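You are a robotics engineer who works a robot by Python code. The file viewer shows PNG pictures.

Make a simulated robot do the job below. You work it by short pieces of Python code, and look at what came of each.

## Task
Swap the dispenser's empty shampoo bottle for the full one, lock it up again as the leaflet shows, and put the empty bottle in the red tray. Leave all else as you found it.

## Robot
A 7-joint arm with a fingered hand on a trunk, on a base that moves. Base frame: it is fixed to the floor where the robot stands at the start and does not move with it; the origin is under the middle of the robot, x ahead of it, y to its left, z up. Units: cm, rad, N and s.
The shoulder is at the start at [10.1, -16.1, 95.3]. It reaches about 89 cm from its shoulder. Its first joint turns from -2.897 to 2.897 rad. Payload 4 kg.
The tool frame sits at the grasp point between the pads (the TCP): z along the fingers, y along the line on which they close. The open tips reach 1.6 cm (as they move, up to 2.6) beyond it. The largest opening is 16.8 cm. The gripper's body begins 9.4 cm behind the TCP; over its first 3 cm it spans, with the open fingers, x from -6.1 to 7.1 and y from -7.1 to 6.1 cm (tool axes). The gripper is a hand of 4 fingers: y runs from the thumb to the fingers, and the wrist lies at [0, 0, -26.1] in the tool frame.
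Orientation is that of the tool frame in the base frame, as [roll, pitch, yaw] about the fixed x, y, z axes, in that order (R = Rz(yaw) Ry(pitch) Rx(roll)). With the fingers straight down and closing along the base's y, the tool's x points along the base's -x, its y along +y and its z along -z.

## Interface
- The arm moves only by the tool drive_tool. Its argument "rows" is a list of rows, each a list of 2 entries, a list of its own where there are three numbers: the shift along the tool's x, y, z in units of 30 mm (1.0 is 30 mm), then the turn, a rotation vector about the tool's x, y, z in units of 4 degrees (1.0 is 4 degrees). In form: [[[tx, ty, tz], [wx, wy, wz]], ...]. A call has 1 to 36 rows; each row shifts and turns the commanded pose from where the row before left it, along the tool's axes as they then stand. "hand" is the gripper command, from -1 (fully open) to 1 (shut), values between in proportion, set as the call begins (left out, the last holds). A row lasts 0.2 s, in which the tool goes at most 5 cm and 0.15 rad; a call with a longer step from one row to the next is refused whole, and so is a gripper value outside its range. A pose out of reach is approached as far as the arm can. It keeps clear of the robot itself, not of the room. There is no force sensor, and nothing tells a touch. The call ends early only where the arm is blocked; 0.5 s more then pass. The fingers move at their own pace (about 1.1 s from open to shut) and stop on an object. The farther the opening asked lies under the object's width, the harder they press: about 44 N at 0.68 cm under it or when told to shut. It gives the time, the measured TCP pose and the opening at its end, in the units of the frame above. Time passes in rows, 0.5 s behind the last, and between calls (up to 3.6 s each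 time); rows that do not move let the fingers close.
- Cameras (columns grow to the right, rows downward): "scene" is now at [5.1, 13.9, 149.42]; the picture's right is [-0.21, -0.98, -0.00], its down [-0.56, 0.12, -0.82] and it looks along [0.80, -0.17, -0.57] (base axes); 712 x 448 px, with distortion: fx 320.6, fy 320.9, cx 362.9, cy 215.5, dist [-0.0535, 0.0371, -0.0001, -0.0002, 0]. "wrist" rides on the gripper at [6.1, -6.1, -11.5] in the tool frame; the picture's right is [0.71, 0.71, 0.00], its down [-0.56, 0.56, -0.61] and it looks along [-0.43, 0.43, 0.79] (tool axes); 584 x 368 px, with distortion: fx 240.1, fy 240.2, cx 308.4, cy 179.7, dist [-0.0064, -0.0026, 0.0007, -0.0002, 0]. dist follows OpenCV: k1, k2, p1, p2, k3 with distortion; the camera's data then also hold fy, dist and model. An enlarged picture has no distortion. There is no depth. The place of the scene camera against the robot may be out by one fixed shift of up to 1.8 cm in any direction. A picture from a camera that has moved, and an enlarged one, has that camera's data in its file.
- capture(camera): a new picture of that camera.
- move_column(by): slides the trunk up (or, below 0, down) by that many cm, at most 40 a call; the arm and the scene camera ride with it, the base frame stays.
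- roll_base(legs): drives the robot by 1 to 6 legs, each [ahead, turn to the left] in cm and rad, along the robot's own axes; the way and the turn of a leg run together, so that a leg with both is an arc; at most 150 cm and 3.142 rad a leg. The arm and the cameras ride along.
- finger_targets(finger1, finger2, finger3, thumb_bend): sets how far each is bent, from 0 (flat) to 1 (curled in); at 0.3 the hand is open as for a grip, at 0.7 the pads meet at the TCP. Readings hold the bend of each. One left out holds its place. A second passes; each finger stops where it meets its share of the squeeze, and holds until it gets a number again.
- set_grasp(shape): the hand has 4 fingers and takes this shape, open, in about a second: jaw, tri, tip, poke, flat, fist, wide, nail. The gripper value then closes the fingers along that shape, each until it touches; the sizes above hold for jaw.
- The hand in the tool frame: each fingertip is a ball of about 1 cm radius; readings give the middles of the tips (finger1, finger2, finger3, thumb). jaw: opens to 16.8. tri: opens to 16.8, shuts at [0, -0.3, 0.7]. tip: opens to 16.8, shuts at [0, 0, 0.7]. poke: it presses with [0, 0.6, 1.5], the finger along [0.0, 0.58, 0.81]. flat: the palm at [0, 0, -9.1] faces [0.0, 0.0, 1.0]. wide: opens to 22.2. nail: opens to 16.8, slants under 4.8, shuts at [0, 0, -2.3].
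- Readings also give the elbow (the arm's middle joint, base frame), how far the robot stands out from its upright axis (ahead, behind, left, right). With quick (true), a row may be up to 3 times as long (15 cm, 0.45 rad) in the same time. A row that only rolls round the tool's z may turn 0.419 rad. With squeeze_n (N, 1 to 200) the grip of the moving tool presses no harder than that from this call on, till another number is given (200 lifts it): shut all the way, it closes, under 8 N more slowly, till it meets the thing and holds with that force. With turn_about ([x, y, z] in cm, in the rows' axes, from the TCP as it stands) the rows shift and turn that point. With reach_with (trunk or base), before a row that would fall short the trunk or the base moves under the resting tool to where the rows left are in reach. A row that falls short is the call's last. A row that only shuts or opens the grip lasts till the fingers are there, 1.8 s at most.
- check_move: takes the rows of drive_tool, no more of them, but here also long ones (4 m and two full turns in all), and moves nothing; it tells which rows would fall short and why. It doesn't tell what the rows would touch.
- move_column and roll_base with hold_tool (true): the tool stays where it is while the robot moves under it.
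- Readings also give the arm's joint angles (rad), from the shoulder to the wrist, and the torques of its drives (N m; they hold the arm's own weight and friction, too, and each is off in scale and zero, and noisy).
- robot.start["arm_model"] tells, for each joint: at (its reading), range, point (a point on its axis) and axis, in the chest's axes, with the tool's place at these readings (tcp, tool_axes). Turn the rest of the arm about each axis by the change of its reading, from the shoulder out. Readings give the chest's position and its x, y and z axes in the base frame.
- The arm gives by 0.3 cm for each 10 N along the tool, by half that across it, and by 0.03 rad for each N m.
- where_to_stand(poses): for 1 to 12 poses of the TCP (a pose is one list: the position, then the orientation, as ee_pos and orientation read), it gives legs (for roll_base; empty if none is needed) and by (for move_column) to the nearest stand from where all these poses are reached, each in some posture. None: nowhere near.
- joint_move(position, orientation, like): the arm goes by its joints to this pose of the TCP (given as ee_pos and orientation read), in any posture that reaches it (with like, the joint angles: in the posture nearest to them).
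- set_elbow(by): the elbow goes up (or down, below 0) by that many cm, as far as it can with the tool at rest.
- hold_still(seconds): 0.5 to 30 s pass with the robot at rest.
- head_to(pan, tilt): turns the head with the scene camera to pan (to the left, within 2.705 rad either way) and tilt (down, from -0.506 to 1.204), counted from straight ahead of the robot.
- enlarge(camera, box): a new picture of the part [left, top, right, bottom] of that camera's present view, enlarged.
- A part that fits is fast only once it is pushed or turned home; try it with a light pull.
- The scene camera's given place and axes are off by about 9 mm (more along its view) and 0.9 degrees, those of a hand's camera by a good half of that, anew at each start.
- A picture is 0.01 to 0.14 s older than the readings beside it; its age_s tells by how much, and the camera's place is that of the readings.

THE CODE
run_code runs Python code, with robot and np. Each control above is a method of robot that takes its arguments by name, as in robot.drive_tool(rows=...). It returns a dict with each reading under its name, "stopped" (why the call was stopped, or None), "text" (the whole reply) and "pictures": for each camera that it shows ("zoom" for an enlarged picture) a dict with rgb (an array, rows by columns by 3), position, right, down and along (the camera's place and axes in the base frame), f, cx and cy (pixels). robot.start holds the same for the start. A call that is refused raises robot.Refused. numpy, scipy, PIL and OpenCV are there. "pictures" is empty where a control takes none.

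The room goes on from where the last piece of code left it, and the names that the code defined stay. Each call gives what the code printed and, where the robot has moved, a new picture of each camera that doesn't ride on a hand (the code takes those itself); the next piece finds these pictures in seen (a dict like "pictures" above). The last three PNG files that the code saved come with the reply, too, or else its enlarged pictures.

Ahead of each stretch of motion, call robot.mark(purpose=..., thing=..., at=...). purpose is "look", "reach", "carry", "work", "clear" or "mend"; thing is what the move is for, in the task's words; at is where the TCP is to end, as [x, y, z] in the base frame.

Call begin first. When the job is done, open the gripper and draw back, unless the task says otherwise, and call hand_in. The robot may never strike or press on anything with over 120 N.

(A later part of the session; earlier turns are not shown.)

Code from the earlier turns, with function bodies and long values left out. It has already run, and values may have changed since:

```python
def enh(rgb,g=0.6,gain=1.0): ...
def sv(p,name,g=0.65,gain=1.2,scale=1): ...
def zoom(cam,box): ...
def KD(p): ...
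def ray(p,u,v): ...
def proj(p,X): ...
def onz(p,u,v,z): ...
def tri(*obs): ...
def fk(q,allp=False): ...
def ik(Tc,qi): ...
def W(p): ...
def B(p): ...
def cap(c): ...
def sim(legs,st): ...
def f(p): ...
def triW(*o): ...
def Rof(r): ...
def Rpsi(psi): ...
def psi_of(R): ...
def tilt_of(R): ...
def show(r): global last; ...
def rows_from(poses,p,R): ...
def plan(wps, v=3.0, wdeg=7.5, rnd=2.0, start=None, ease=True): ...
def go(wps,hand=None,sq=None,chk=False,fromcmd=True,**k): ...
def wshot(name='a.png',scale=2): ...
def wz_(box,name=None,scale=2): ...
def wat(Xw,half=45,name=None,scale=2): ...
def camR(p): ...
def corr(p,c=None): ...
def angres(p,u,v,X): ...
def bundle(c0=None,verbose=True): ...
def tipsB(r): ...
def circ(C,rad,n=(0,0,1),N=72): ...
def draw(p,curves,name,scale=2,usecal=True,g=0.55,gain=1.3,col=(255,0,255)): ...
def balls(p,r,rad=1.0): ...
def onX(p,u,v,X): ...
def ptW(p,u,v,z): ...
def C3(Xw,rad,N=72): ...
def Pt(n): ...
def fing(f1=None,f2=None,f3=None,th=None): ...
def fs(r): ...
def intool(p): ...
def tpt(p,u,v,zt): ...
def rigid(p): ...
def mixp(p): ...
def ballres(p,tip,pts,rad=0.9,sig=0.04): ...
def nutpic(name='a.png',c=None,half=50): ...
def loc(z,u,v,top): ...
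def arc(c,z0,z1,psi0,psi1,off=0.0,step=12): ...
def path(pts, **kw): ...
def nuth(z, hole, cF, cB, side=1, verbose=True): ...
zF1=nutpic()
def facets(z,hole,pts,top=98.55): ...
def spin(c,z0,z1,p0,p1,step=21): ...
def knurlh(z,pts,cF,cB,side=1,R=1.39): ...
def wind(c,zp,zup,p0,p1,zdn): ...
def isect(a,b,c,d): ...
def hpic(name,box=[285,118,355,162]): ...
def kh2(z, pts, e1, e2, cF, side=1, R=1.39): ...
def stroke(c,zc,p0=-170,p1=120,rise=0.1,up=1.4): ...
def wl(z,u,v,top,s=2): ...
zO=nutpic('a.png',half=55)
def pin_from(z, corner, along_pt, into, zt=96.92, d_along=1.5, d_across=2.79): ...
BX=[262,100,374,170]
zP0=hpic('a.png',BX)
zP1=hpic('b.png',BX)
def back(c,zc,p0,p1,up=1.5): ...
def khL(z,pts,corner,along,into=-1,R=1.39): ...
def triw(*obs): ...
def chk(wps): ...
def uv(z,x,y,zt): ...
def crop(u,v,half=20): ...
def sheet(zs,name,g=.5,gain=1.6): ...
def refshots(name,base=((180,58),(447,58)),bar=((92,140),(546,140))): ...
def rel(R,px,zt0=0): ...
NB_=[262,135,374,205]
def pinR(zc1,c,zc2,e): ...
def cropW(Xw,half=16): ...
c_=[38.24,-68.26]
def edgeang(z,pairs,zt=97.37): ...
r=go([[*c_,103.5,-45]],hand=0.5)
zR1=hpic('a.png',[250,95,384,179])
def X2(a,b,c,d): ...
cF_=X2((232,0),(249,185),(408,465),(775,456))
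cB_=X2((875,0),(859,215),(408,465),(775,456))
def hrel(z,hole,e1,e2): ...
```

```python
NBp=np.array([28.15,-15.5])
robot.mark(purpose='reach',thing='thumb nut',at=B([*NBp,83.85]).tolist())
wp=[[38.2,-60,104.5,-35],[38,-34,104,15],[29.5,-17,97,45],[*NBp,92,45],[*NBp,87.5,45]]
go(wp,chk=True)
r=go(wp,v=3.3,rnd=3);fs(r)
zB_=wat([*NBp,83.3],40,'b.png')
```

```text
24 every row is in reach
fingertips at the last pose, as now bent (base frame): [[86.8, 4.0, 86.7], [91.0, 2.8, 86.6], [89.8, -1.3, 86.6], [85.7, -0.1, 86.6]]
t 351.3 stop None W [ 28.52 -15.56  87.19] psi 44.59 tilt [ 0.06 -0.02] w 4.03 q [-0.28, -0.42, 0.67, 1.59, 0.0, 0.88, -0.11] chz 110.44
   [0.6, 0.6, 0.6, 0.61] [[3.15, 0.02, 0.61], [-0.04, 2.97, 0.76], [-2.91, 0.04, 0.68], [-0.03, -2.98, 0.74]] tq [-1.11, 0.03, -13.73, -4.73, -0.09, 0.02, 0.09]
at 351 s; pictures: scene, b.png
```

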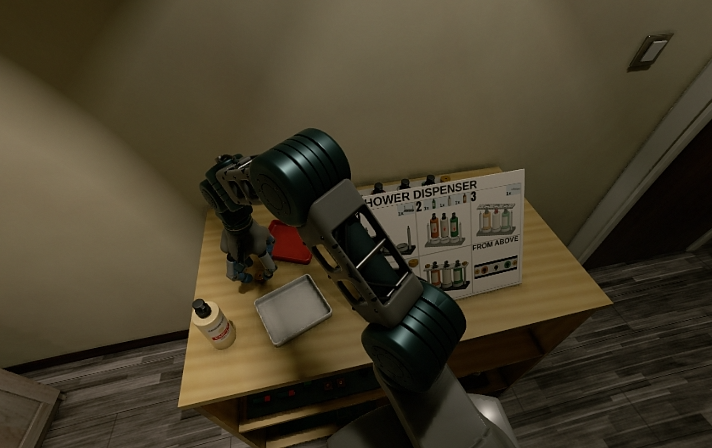

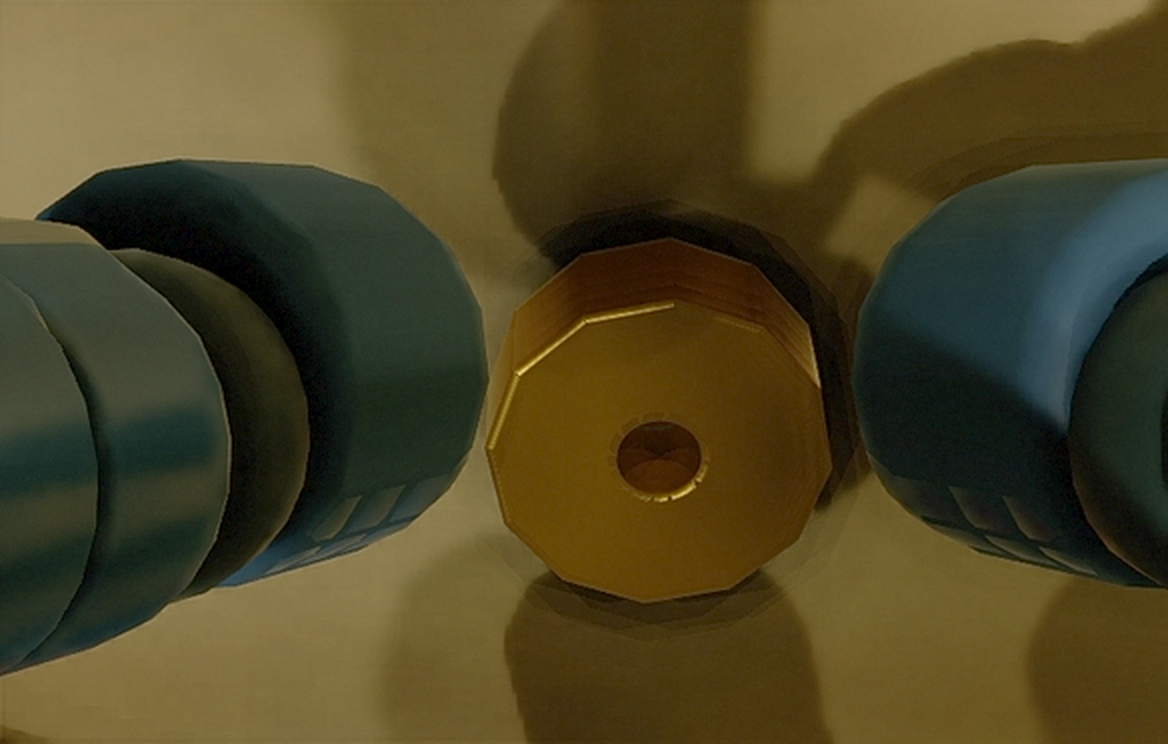

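```python
n_=wl(zB_,659,458,83.5);d_=n_-W(zB_['p']);print(n_,d_)
NBp=NBp+d_[:2]
zb=87.5-(W(zB_['p'])[2]-83.86);print(NBp,zb)
r=path([[*NBp,86.6,45],[*NBp,85.4,45],[*NBp,84.6,45],[*NBp,zb,45]])
if abs(W(r['ee_pos'])[2]-83.84)<0.13:
    r=path([[*NBp,zb,45]],hand=1,squeeze_n=10)
zM1=hpic('a.png',NB_)
```

```text
[ 28.51 -15.44  83.5 ] [-0.01  0.12 -3.69]
[ 28.14 -15.38] 84.17
t 352.5 stop None W [ 28.33 -15.37  83.94] psi 44.59 tilt [ 0.06 -0.02] w 4.03 q [-0.28, -0.41, 0.75, 1.59, 0.0, 0.8, -0.11] chz 110.44
   [0.6, 0.6, 0.6, 0.61] [[3.15, 0.02, 0.61], [-0.04, 2.97, 0.76], [-2.91, 0.04, 0.68], [-0.03, -2.98, 0.74]] tq [0.24, 0.19, -14.22, -4.74, 0.02, 0.02, 0.02]
t 353.9 stop None W [ 28.33 -15.37  83.94] psi 44.59 tilt [ 0.06 -0.02] w 1.94 q [-0.28, -0.41, 0.75, 1.59, 0.0, 0.8, -0.11] chz 110.44
   [0.65, 0.65, 0.66, 0.66] [[2.15, -0.03, 0.68], [-0.03, 2.0, 0.71], [-1.91, -0.02, 0.71], [0.12, -1.86, 0.69]] tq [0.08, 0.15, -14.16, -4.87, 0.0, 0.09, 0.04]
at 354 s; pictures: scene, a.png
```

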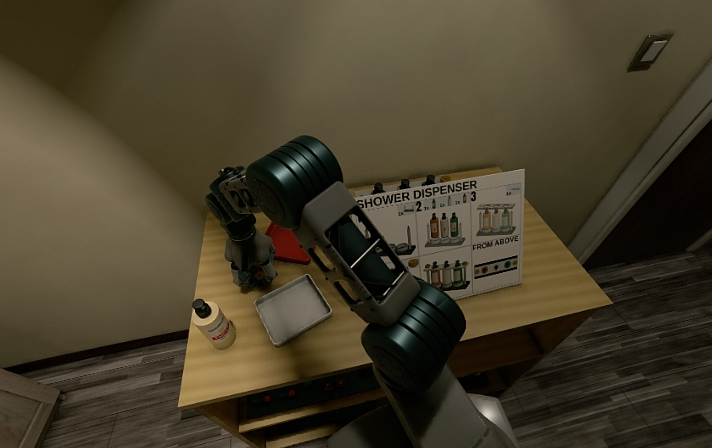

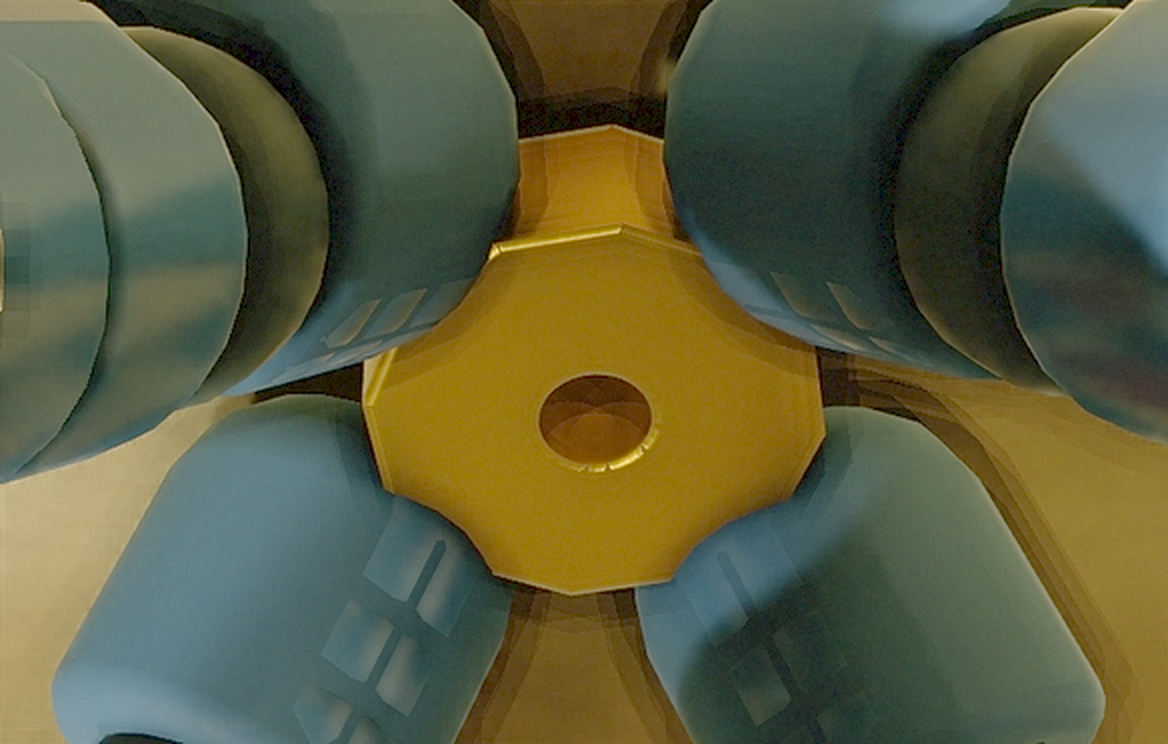

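```python
SL=np.array([37.5,-44.6])
robot.mark(purpose='carry',thing='thumb nut',at=B([*SL,99.3]).tolist())
r=go([[*NBp,90,45],[36.5,-27,103.5,45.5],[*SL,104.5,46],[*SL,103.2,46]],v=3.2,rnd=3);fs(r)
w_=wshot('a.png')
zS2=hpic('b.png',[262,85,374,155])
zM2=hpic('c.png',NB_)
```

```text
t 357.5 stop None W [ 37.62 -44.74 102.89] psi 45.62 tilt [ 0.06 -0.27] w 1.94 q [0.09, -0.21, 0.44, 1.38, 0.02, 1.32, -0.72] chz 110.44
   [0.65, 0.65, 0.66, 0.66] [[2.15, -0.03, 0.68], [-0.03, 2.0, 0.71], [-1.91, -0.02, 0.71], [0.12, -1.86, 0.69]] tq [-0.09, -0.24, -13.09, -5.86, 0.07, 0.03, 0.02]
at 358 s; pictures: scene, a.png, b.png, c.png
```

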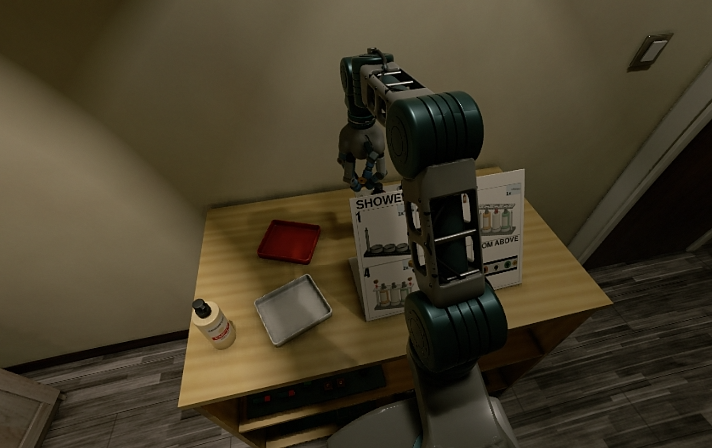

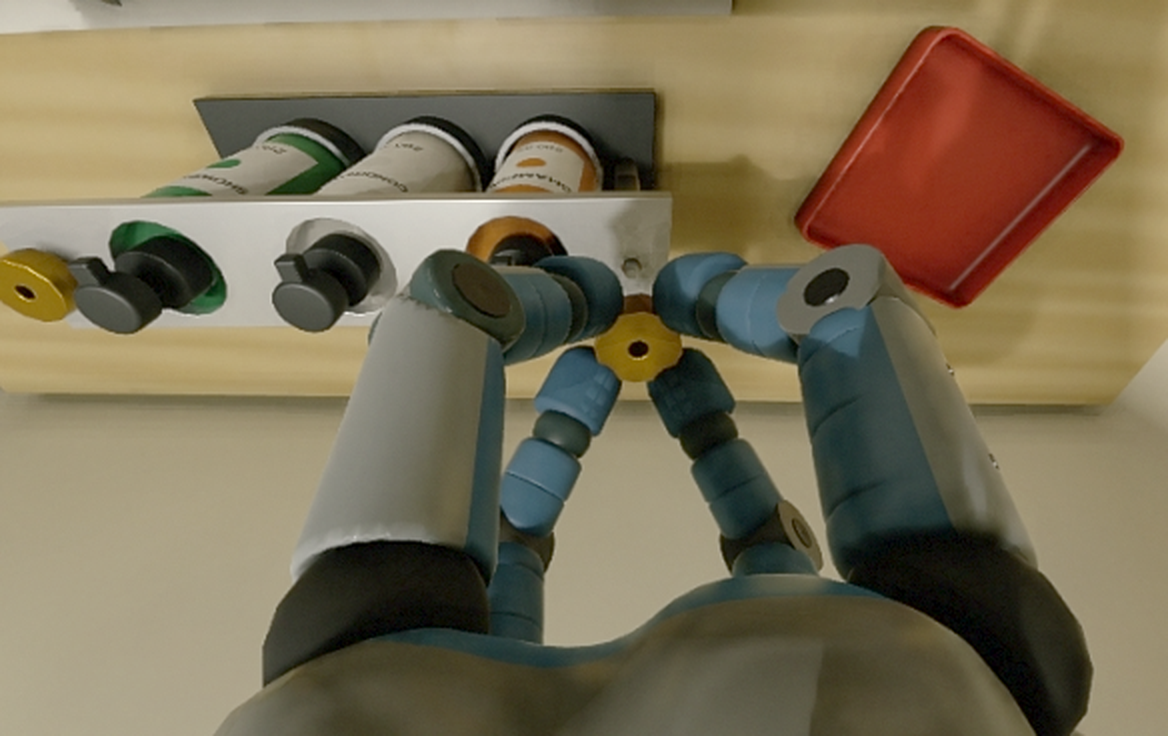

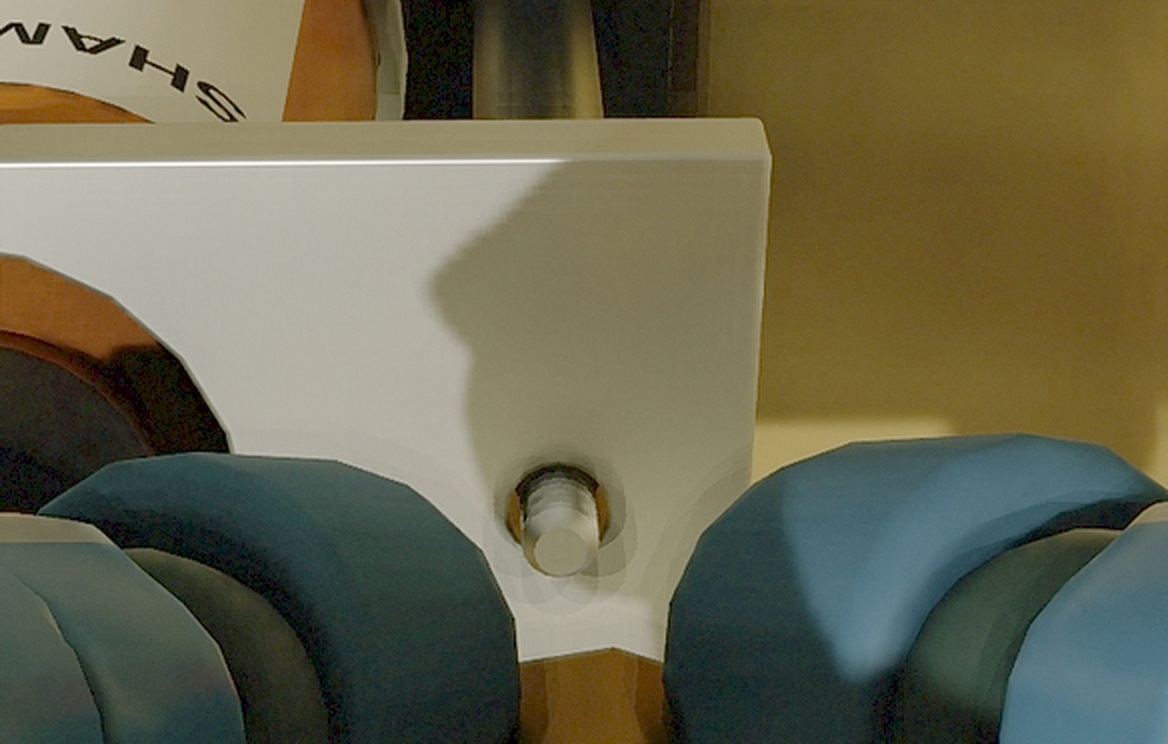

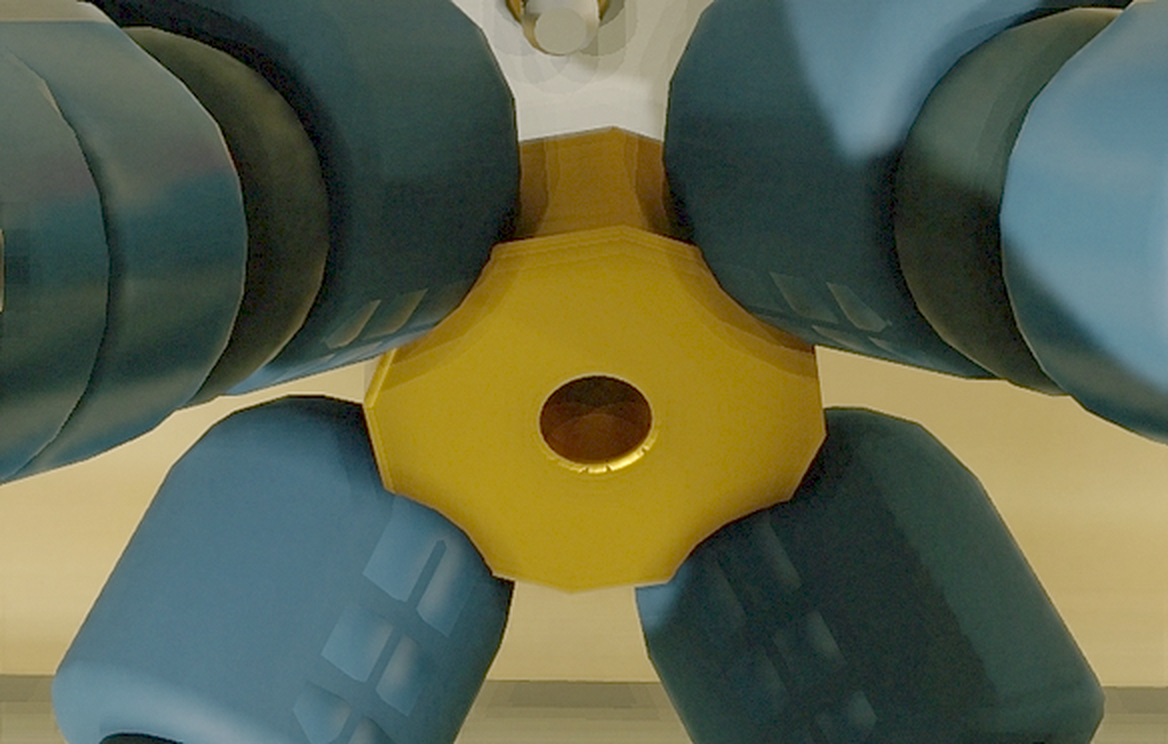

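```python
h_=wl(zS2,559,510,96.92);st_=wl(zS2,562,551,97.7);print('hole',h_,'tip',st_)
def pinL(z,c,e):
    a=wl(z,*c,96.92);b=wl(z,*e,96.92);d=(b-a)/np.linalg.norm(b-a);n=np.array([d[1],-d[0],0])
    if n[0]<0:n=-n
    p=a+d*1.5+n*2.79;print('corner',a,'dir %.2f'%np.degrees(np.arctan2(d[1],d[0])),'pin',p,'rel TCP',(p-W(z['p']))[:2]);return p
pL0=pinL(zS2,(771,159),(5,167));offL=st_-pL0
nt=tpt(zM2,596/2,420/2,0.42);nW=W(zM2['p']+zM2['R']@nt);print('nut tool',nt,'W',nW,'d',(st_-nW)[:2],offL)
```

```text
hole [ 37.6  -44.71  96.92] tip [ 37.55 -44.7   97.7 ]
corner [ 34.8  -43.27  96.92] dir -88.49 pin [ 37.63 -44.7   96.92] rel TCP [0.01 0.04]
nut tool [0.06 0.17 0.42] W [ 37.69 -44.58 102.47] d [-0.14 -0.12] [-0.08 -0.    0.78]
at 358 s; pictures: none, as the robot has not moved
```

```python
SL=SL+np.array([-0.11,-0.12])
r=path([[*SL,102.5,46],[*SL,101.5,46],[*SL,100.7,46],[*SL,100.35,46]])
zS3=hpic('b.png',[262,95,374,165])
zM3=wz_(NB_)
```

```text
t 358.8 stop None W [ 37.53 -44.8  100.12] psi 45.68 tilt [0.18 0.19] w 1.94 q [0.1, -0.21, 0.46, 1.46, -0.01, 1.22, -0.7] chz 110.44
   [0.65, 0.65, 0.66, 0.66] [[2.15, -0.03, 0.68], [-0.03, 2.0, 0.71], [-1.91, -0.02, 0.71], [0.12, -1.86, 0.69]] tq [0.52, 0.35, -13.28, -5.98, -0.07, 0.09, 0.08]
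at 359 s; pictures: scene, b.png
```

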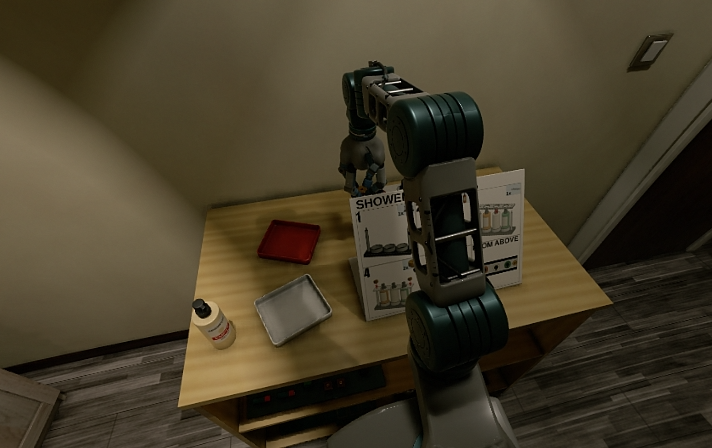

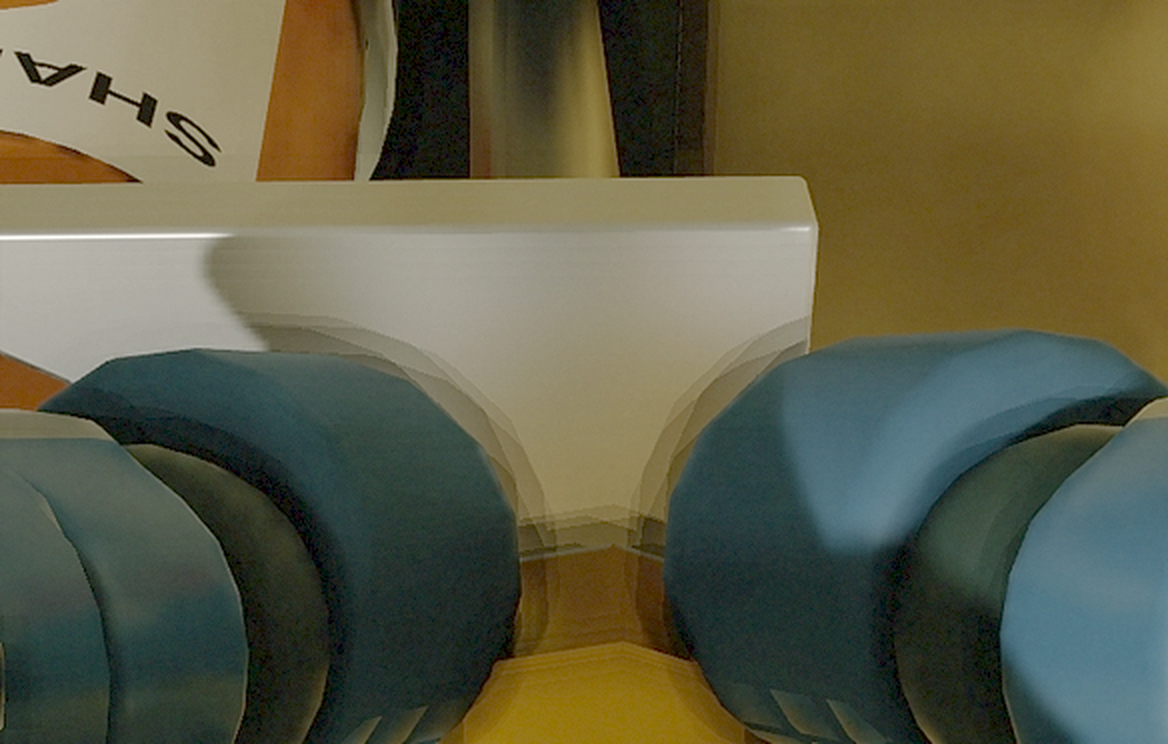

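```python
pL1=pinL(zS3,(818,229),(5,238))
nW=W(zM3['p']+zM3['R']@nt);print('nut W',nW,'d',(pL1+[-0.05,0,0]-nW)[:2])
```

```text
corner [ 34.85 -43.25  96.92] dir -88.54 pin [ 37.68 -44.68  96.92] rel TCP [0.15 0.13]
nut W [ 37.61 -44.64  99.7 ] d [ 0.02 -0.03]
at 359 s; pictures: none, as the robot has not moved
```

```python
SL=SL+np.array([0.01,-0.02])
r=path([[*SL,100.15,46],[*SL,99.9,46],[*SL,99.65,46],[*SL,99.45,46]])
zS4=hpic('a.png',[262,105,374,175])
zM4=hpic('b.png',NB_)
```

```text
t 359.8 stop None W [ 37.44 -44.8   99.44] psi 45.56 tilt [0.18 0.19] w 1.95 q [0.1, -0.21, 0.46, 1.48, -0.01, 1.2, -0.7] chz 110.45
   [0.65, 0.65, 0.66, 0.66] [[2.15, -0.03, 0.68], [-0.03, 2.0, 0.71], [-1.91, -0.02, 0.71], [0.12, -1.86, 0.69]] tq [0.21, 0.28, -10.76, -4.85, 0.05, -0.18, 0.01]
at 360 s; pictures: scene, a.png, b.png
```

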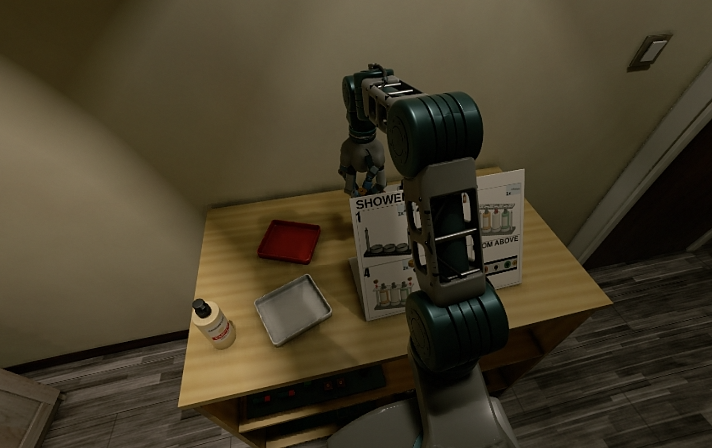

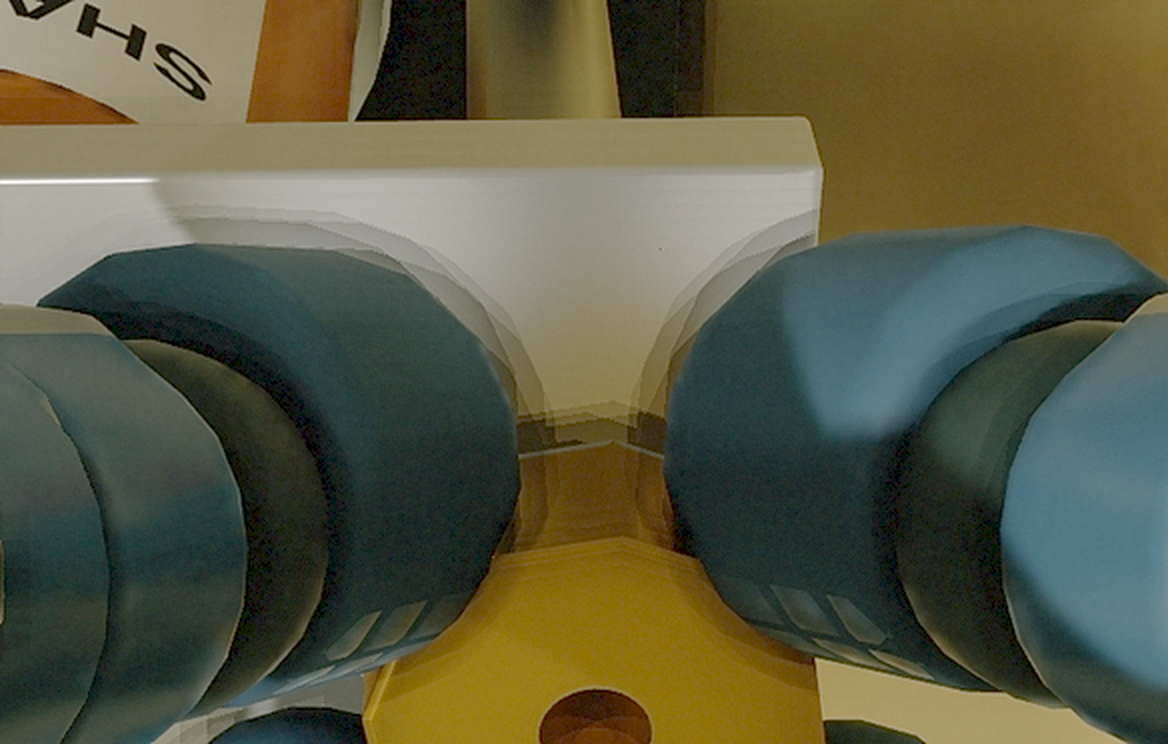

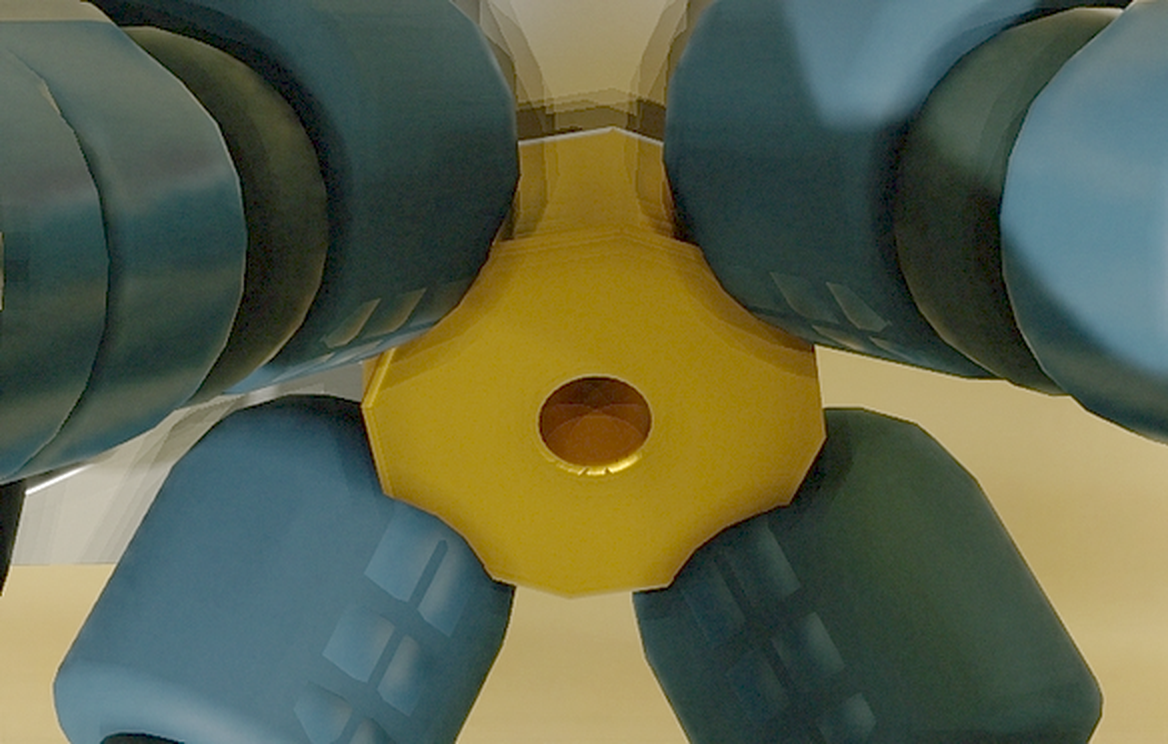

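```python
pL2=pinL(zS4,(822,172),(5,183))
nt2=tpt(zM4,595/2,422/2,0.40);nW=W(zM4['p']+zM4['R']@nt2);print('nut W',nW,'d',(pL2-nW)[:2])
khL(zS4,[(612,441)],(822,172),(5,183),into=1)
print(np.linalg.norm(tpt(zM4,363/2,405/2,0.4)-tpt(zM4,826/2,437/2,0.4)))
```

```text
corner [ 34.77 -43.29  96.92] dir -88.50 pin [ 37.6  -44.71  96.92] rel TCP [0.17 0.09]
nut W [ 37.51 -44.64  99.04] d [ 0.09 -0.07]
[(0.786, 23.2)] [-0.06  0.17  2.52] [ 37.6  -44.71  96.92]
2.8539168332266143
at 360 s; pictures: none, as the robot has not moved
```

```python
robot.mark(purpose='reach',thing='thumb nut',at=B([*SL,100.7]).tolist())
r=path([[*SL,99.55,46]],hand=0.56)
r=path([[*SL,100.5,46],[*SL,101.7,46],[*SL,102.2,46]])
zM6=hpic('b.png',[262,103,374,173])
```

```text
t 360.5 stop None W [ 37.46 -44.9   99.19] psi 45.56 tilt [0.02 0.19] w 2.8 q [0.1, -0.21, 0.46, 1.48, -0.01, 1.2, -0.7] chz 110.43
   [0.62, 0.63, 0.63, 0.63] [[2.62, -0.05, 0.76], [-0.02, 2.52, 0.64], [-2.4, -0.01, 0.64], [0.02, -2.5, 0.71]] tq [0.29, 0.4, -12.66, -5.76, -0.04, 0.12, 0.04]
t 361.6 stop None W [ 37.47 -44.82 102.  ] psi 45.56 tilt [0.18 0.19] w 3.54 q [0.1, -0.21, 0.44, 1.42, -0.01, 1.28, -0.7] chz 110.44
   [0.61, 0.61, 0.61, 0.62] [[2.88, -0.01, 0.7], [0.02, 2.8, 0.68], [-2.8, 0.05, 0.68], [-0.05, -2.87, 0.71]] tq [-0.33, 0.28, -12.11, -6.06, -0.02, 0.18, 0.04]
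at 362 s; pictures: scene, b.png
```

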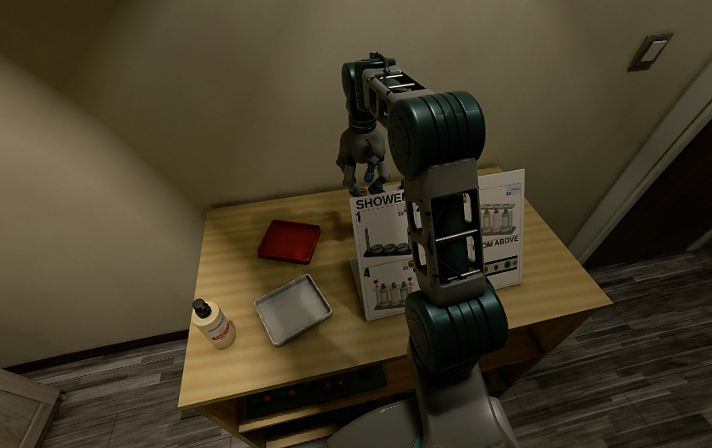

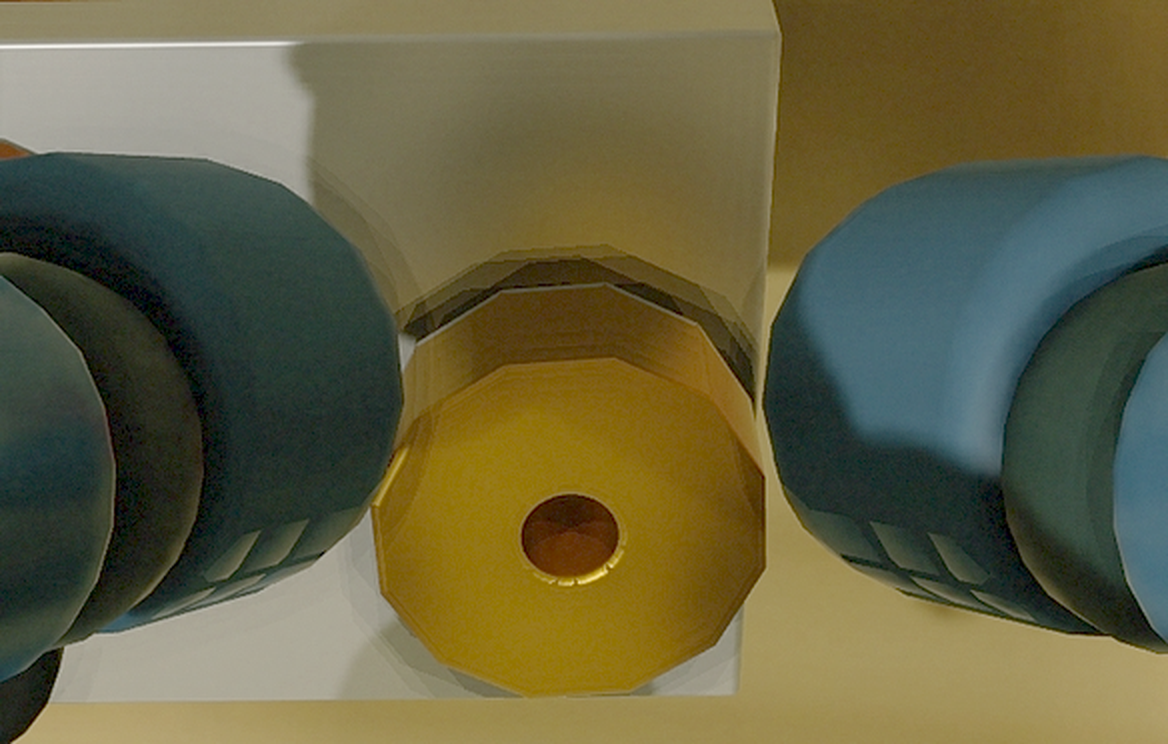

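```python
print(nuth(zM6,(570,535),(781,37),(738,695),-1)[0])
n_=wl(zM6,570,535,98.9);d_=n_-W(zM6['p']);print(n_,d_)
cL=list(SL+d_[:2]);print(cL)
robot.mark(purpose='work',thing='thumb nut',at=B([*cL,100.4]).tolist())
r=fing(0.69,0.69,0.69,0.69)
r=path([[*cL,102.2,46]]+spin(cL,102.2,102.2,46,155,step=22),squeeze_n=44)
tp=np.array(r['fingertips']);print(np.linalg.norm(tp[:,:2],axis=1))
if np.linalg.norm(tp[:,:2],axis=1).max()<1.42 and not r['stopped']:
    zc=100.5
    r=path([[*cL,101.4,155],[*cL,100.9,155],[*cL,zc,155]])
zL0=hpic('a.png',BX)
```

```text
w 5.597 h 1.991 miss 0.020 pin tool [-0.06  0.13  5.05] W [ 37.62 -44.75  96.95]
1.9912717554242771
[ 37.64 -44.74  98.9 ] [ 0.17  0.08 -3.1 ]
[np.float64(37.568626795452886), np.float64(-44.659149805610085)]
t 362.9 stop None W [ 37.45 -44.82 101.97] psi 45.56 tilt [0.02 0.19] w 0.82 q [0.1, -0.21, 0.44, 1.42, -0.01, 1.28, -0.7] chz 110.44
   [0.65, 0.65, 0.65, 0.69] [[1.87, 0.01, 0.7], [-0.02, 1.87, 0.83], [-1.86, 0.03, 0.81], [-0.01, -1.31, 0.74]] tq [0.27, 0.12, -12.55, -5.93, 0.0, 0.04, 0.02]
t 364.7 stop None W [ 37.61 -44.71 101.87] psi 154.72 tilt [-0.06 -0.04] w 0.28 q [0.3, -0.49, 0.5, 1.33, 0.01, 1.32, -2.54] chz 110.44
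   [0.68, 0.68, 0.68, 0.69] [[1.28, -0.04, 0.78], [0.07, 1.25, 0.73], [-1.23, 0.0, 0.7], [0.02, -1.19, 0.68]] tq [0.35, 0.22, -13.02, -6.05, -0.07, 0.06, 0.04]
[1.28 1.25 1.23 1.19]
t 365.8 stop None W [ 37.74 -44.8  100.8 ] psi 154.49 tilt [ 0.21 -0.17] w 0.23 q [0.31, -0.5, 0.51, 1.36, 0.01, 1.27, -2.54] chz 110.51
   [0.68, 0.68, 0.68, 0.69] [[1.23, -0.01, 0.71], [0.07, 1.25, 0.73], [-1.23, 0.0, 0.7], [0.02, -1.19, 0.68]] tq [-0.2, -0.04, -8.87, -3.22, -0.09, 0.35, 0.06]
at 366 s; pictures: scene, a.png
```

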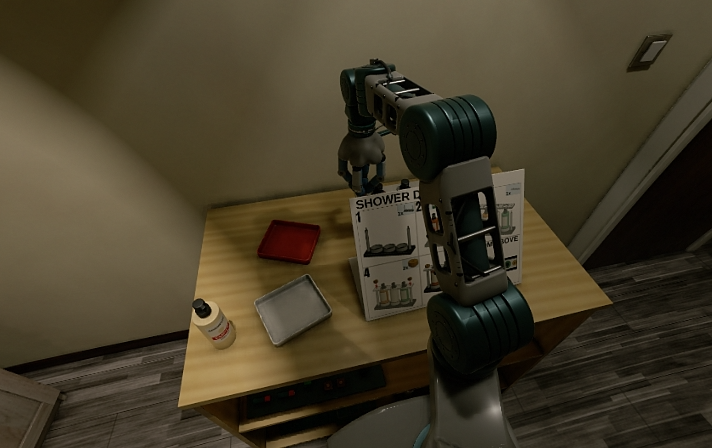

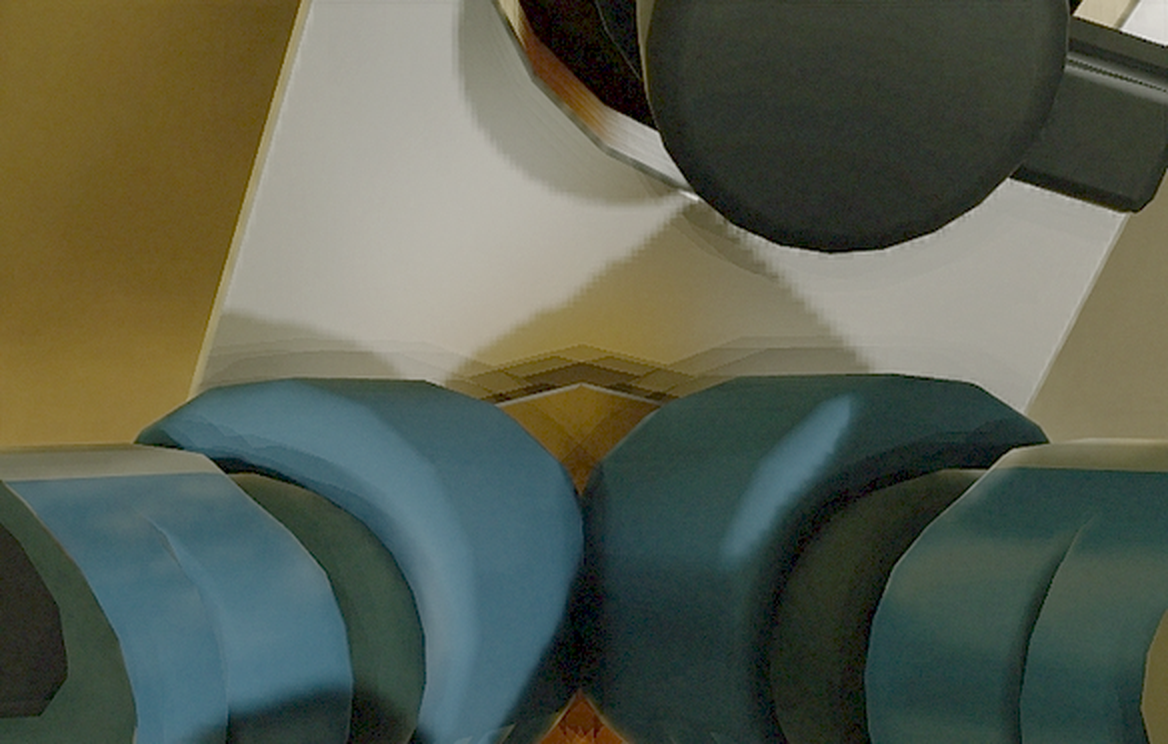

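```python
cL=[37.54,-44.66]
r=path(spin(cL,zc,zc-0.1,155,-155,step=20));zc-=0.1
zL1=hpic('a.png',BX)
```

```text
t 369.8 stop None W [ 37.61 -44.82 100.73] psi -155.49 tilt [ 0.21 -0.09] w 0.27 q [-0.31, 0.35, 0.48, 1.41, 0.01, 1.26, 2.64] chz 110.5
   [0.68, 0.69, 0.69, 0.69] [[1.22, -0.01, 0.76], [0.02, 1.16, 0.7], [-1.22, 0.02, 0.68], [0.02, -1.19, 0.68]] tq [-1.67, 0.11, -8.34, -3.4, -0.17, -0.44, 0.05]
at 370 s; pictures: scene, a.png
```

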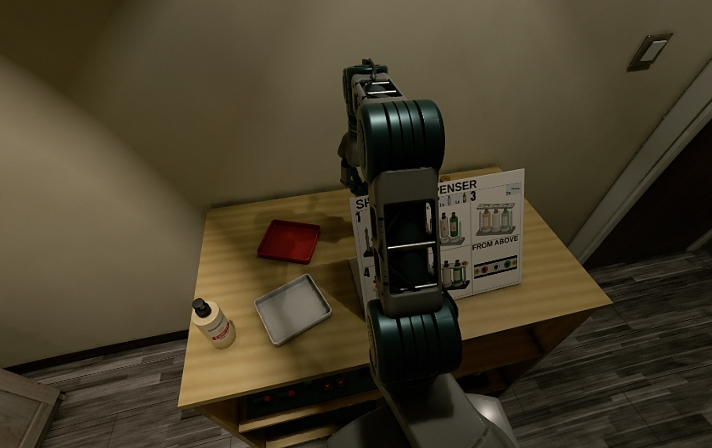

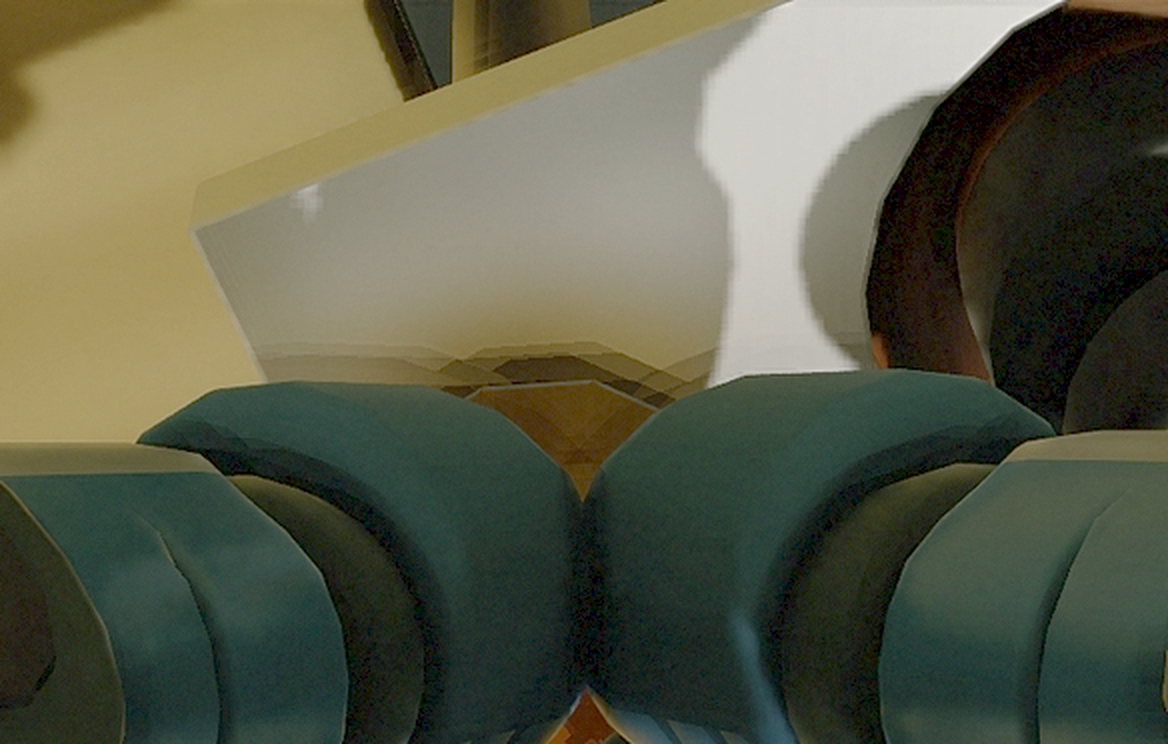

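```python
khL(zL1,[(485,388),(592,381)],(193,233),(790,2))
edgeang(zL0,[((497,404),(582,383)),((582,383),(668,403))],97.75);edgeang(zL1,[((485,388),(592,381))],97.7)
```

```text
[(0.818, 29.7), (0.841, 0.1)] [-0.05 -0.02  3.81] [ 37.62 -44.77  96.92]
[20.2, 20.4]
[28.9]
at 370 s; pictures: none, as the robot has not moved
```

```python
cL=[37.54,-44.62]
r=back(cL,zc,155,-155,up=1.6)
r=path(spin(cL,zc,zc-0.09,155,-155,step=20));zc-=0.09
zL2=hpic('a.png',BX)
```

```text
t 374.3 stop None W [ 37.65 -44.77 100.71] psi 154.84 tilt [0.15 0.24] w 0.24 q [0.32, -0.51, 0.52, 1.35, -0.02, 1.28, -2.52] chz 110.52
   [0.69, 0.69, 0.68, 0.69] [[1.26, 0.0, 0.73], [0.02, 1.16, 0.7], [-1.22, 0.02, 0.68], [0.02, -1.19, 0.68]] tq [-0.31, 0.49, -8.05, -3.43, 0.0, -0.37, 0.06]
t 378.3 stop None W [ 37.59 -44.82 100.45] psi -155.32 tilt [ 0.18 -0.17] w 0.33 q [-0.3, 0.33, 0.48, 1.41, 0.01, 1.25, 2.64] chz 110.5
   [0.68, 0.69, 0.68, 0.69] [[1.3, 0.03, 0.66], [-0.05, 1.11, 0.68], [-1.33, 0.03, 0.69], [0.04, -1.38, 0.79]] tq [-1.55, -0.6, -7.14, -3.08, -0.15, -0.76, 0.01]
at 378 s; pictures: scene, a.png
```

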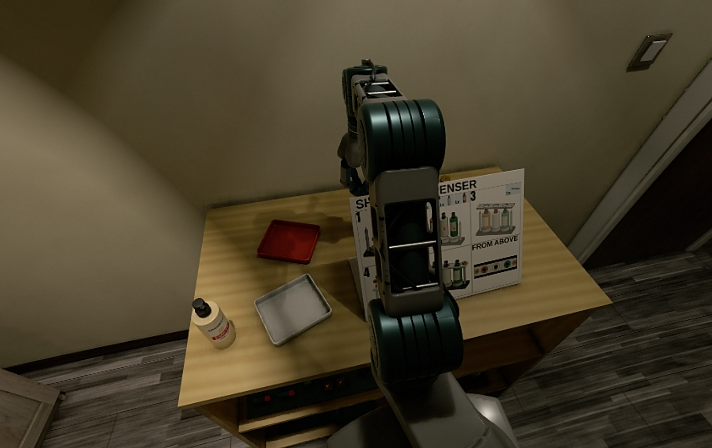

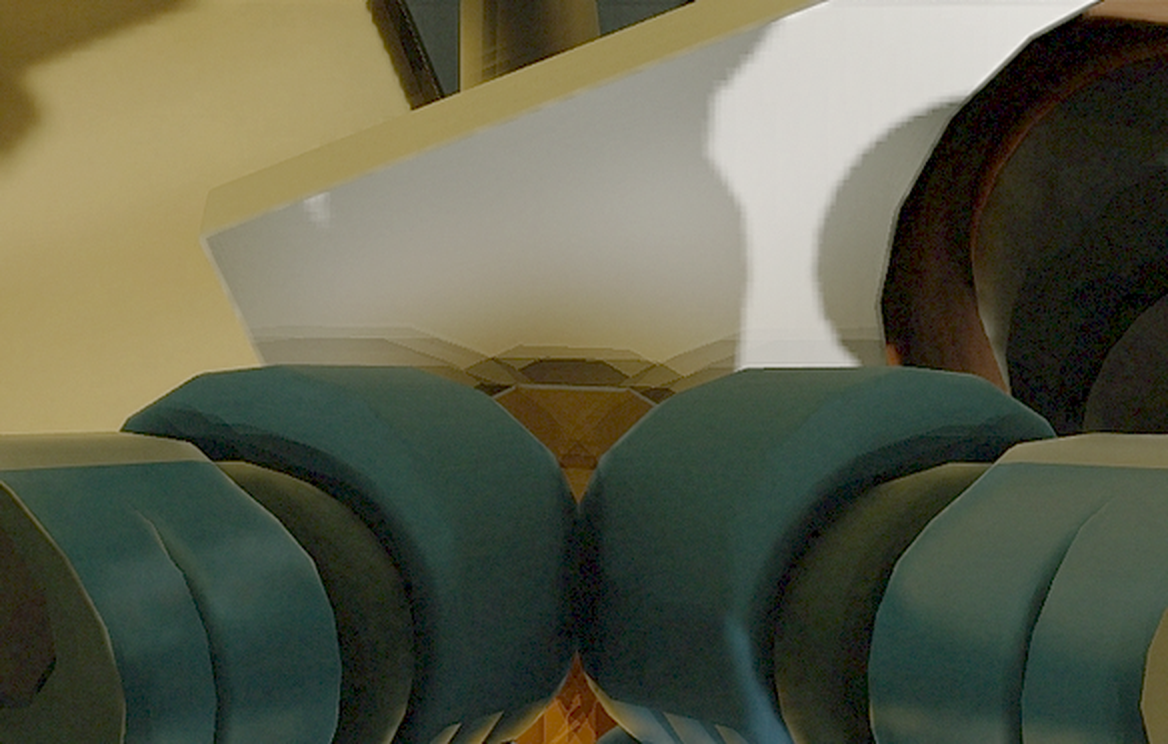

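```python
khL(zL2,[(516,384),(625,388)],(203,238),(825,2))
```

```text
[(0.699, 24.8), (0.756, 25.2)] [ 0.06 -0.01  3.53] [ 37.64 -44.88  96.92]
at 378 s; pictures: none, as the robot has not moved
```

```python
cL=[37.6,-44.65];zc=100.36
for i in range(2):
    r=back(cL,zc,155,-155,up=1.6)
    if r['stopped']: break
    r=path(spin(cL,zc,zc-0.09,155,-155,step=20));zc-=0.09
    if r['stopped'] or np.linalg.norm(np.array(r['fingertips'])[:,:2],axis=1).max()>1.55: break
zL3=hpic('a.png',BX)
```

```text
t 382.8 stop None W [ 37.71 -44.94 100.51] psi 154.89 tilt [ 0.44 -0.08] w 0.21 q [0.34, -0.53, 0.52, 1.35, 0.01, 1.27, -2.54] chz 110.52
   [0.69, 0.69, 0.68, 0.69] [[1.21, -0.06, 0.66], [-0.02, 1.22, 0.71], [-1.35, -0.01, 0.9], [-0.04, -1.18, 0.7]] tq [-1.81, -0.27, -6.7, -2.31, -0.14, 0.25, -0.01]
t 386.6 stop None W [ 37.57 -44.92 100.46] psi -154.86 tilt [ 0.18 -0.17] w 0.27 q [-0.28, 0.32, 0.48, 1.42, 0.01, 1.25, 2.64] chz 110.53
   [0.68, 0.69, 0.69, 0.69] [[1.28, 0.02, 0.67], [-0.04, 1.04, 0.67], [-1.02, 0.02, 0.66], [-0.04, -1.18, 0.7]] tq [-0.82, 0.08, -7.52, -2.99, -0.09, -0.92, 0.1]
t 391.1 stop None W [ 37.68 -44.68 100.53] psi 155.18 tilt [0.05 0.04] w 0.26 q [0.34, -0.53, 0.52, 1.34, 0.0, 1.28, -2.53] chz 110.55
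   [0.68, 0.69, 0.69, 0.69] [[1.28, 0.02, 0.67], [-0.01, 1.3, 0.75], [-1.23, -0.04, 0.77], [-0.04, -1.18, 0.7]] tq [0.73, 0.59, -6.56, -2.34, 0.12, 0.05, -0.03]
t 395.0 stop None W [ 37.75 -44.66 100.5 ] psi -154.80 tilt [0.24 0.11] w 0.2 q [-0.27, 0.3, 0.48, 1.42, -0.01, 1.24, 2.65] chz 110.56
   [0.69, 0.68, 0.69, 0.69] [[1.14, 0.02, 0.68], [0.06, 1.39, 0.7], [-1.14, 0.01, 0.74], [-0.04, -1.18, 0.7]] tq [0.99, 0.25, -5.27, -1.97, 0.01, -0.31, 0.08]
at 395 s; pictures: scene, a.png
```

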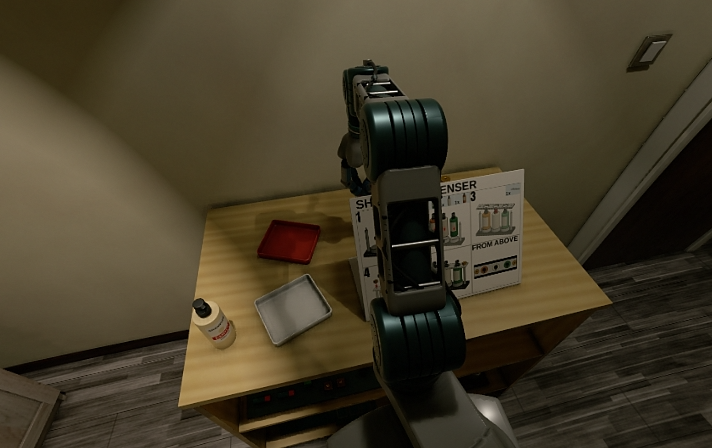

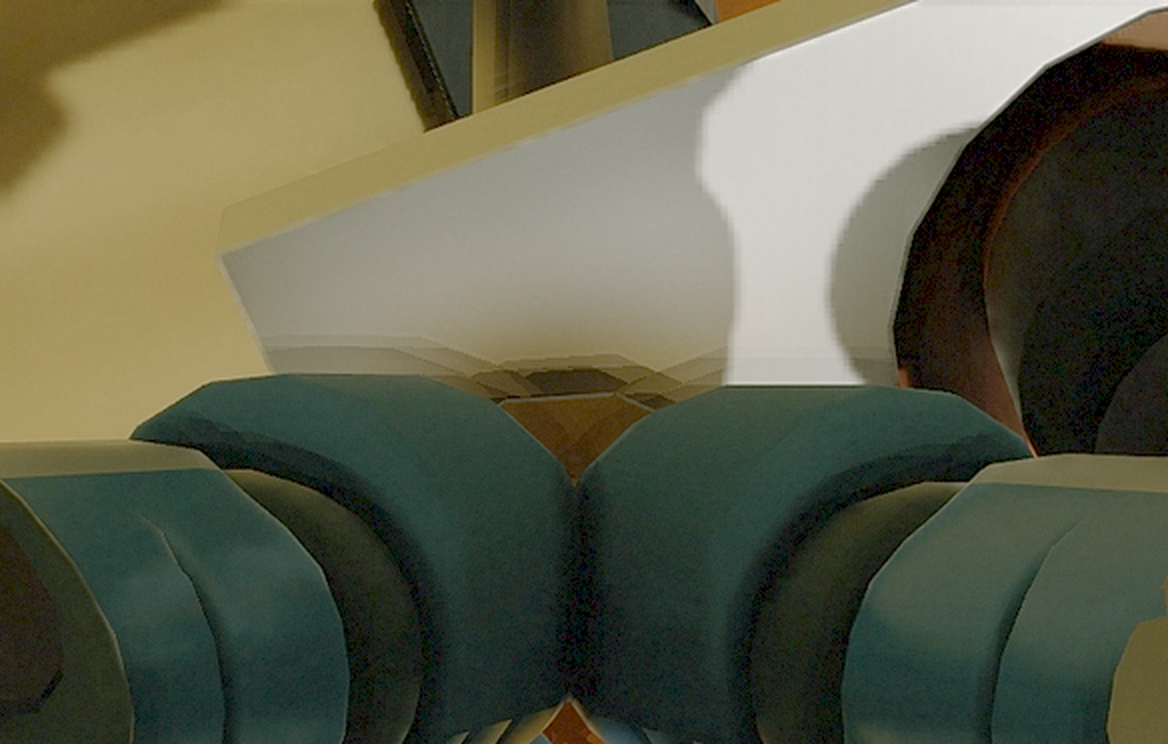

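```python
khL(zL3,[(507,399),(617,394)],(218,258),(915,2))
edgeang(zL3,[((507,399),(617,394))],97.45)
for nm_ in ('zO','zP0','zP1'):
    z=globals()[nm_];print(nm_,W(z['p']),psi_of(z['R']))
sheet([zO,zP0,zP1,zL3],'a.png')
```

```text
[(0.533, 0.5), (0.582, 30.0)] [-0.02  0.16  3.58] [ 37.61 -44.7   96.92]
[28.4]
zO [ 37.67 -44.88 101.36] -155.3744165113654
zP0 [ 37.66 -44.89 100.42] -155.2027456343042
zP1 [ 37.53 -44.89 100.37] 155.0060335993211
at 395 s; pictures: a.png
```

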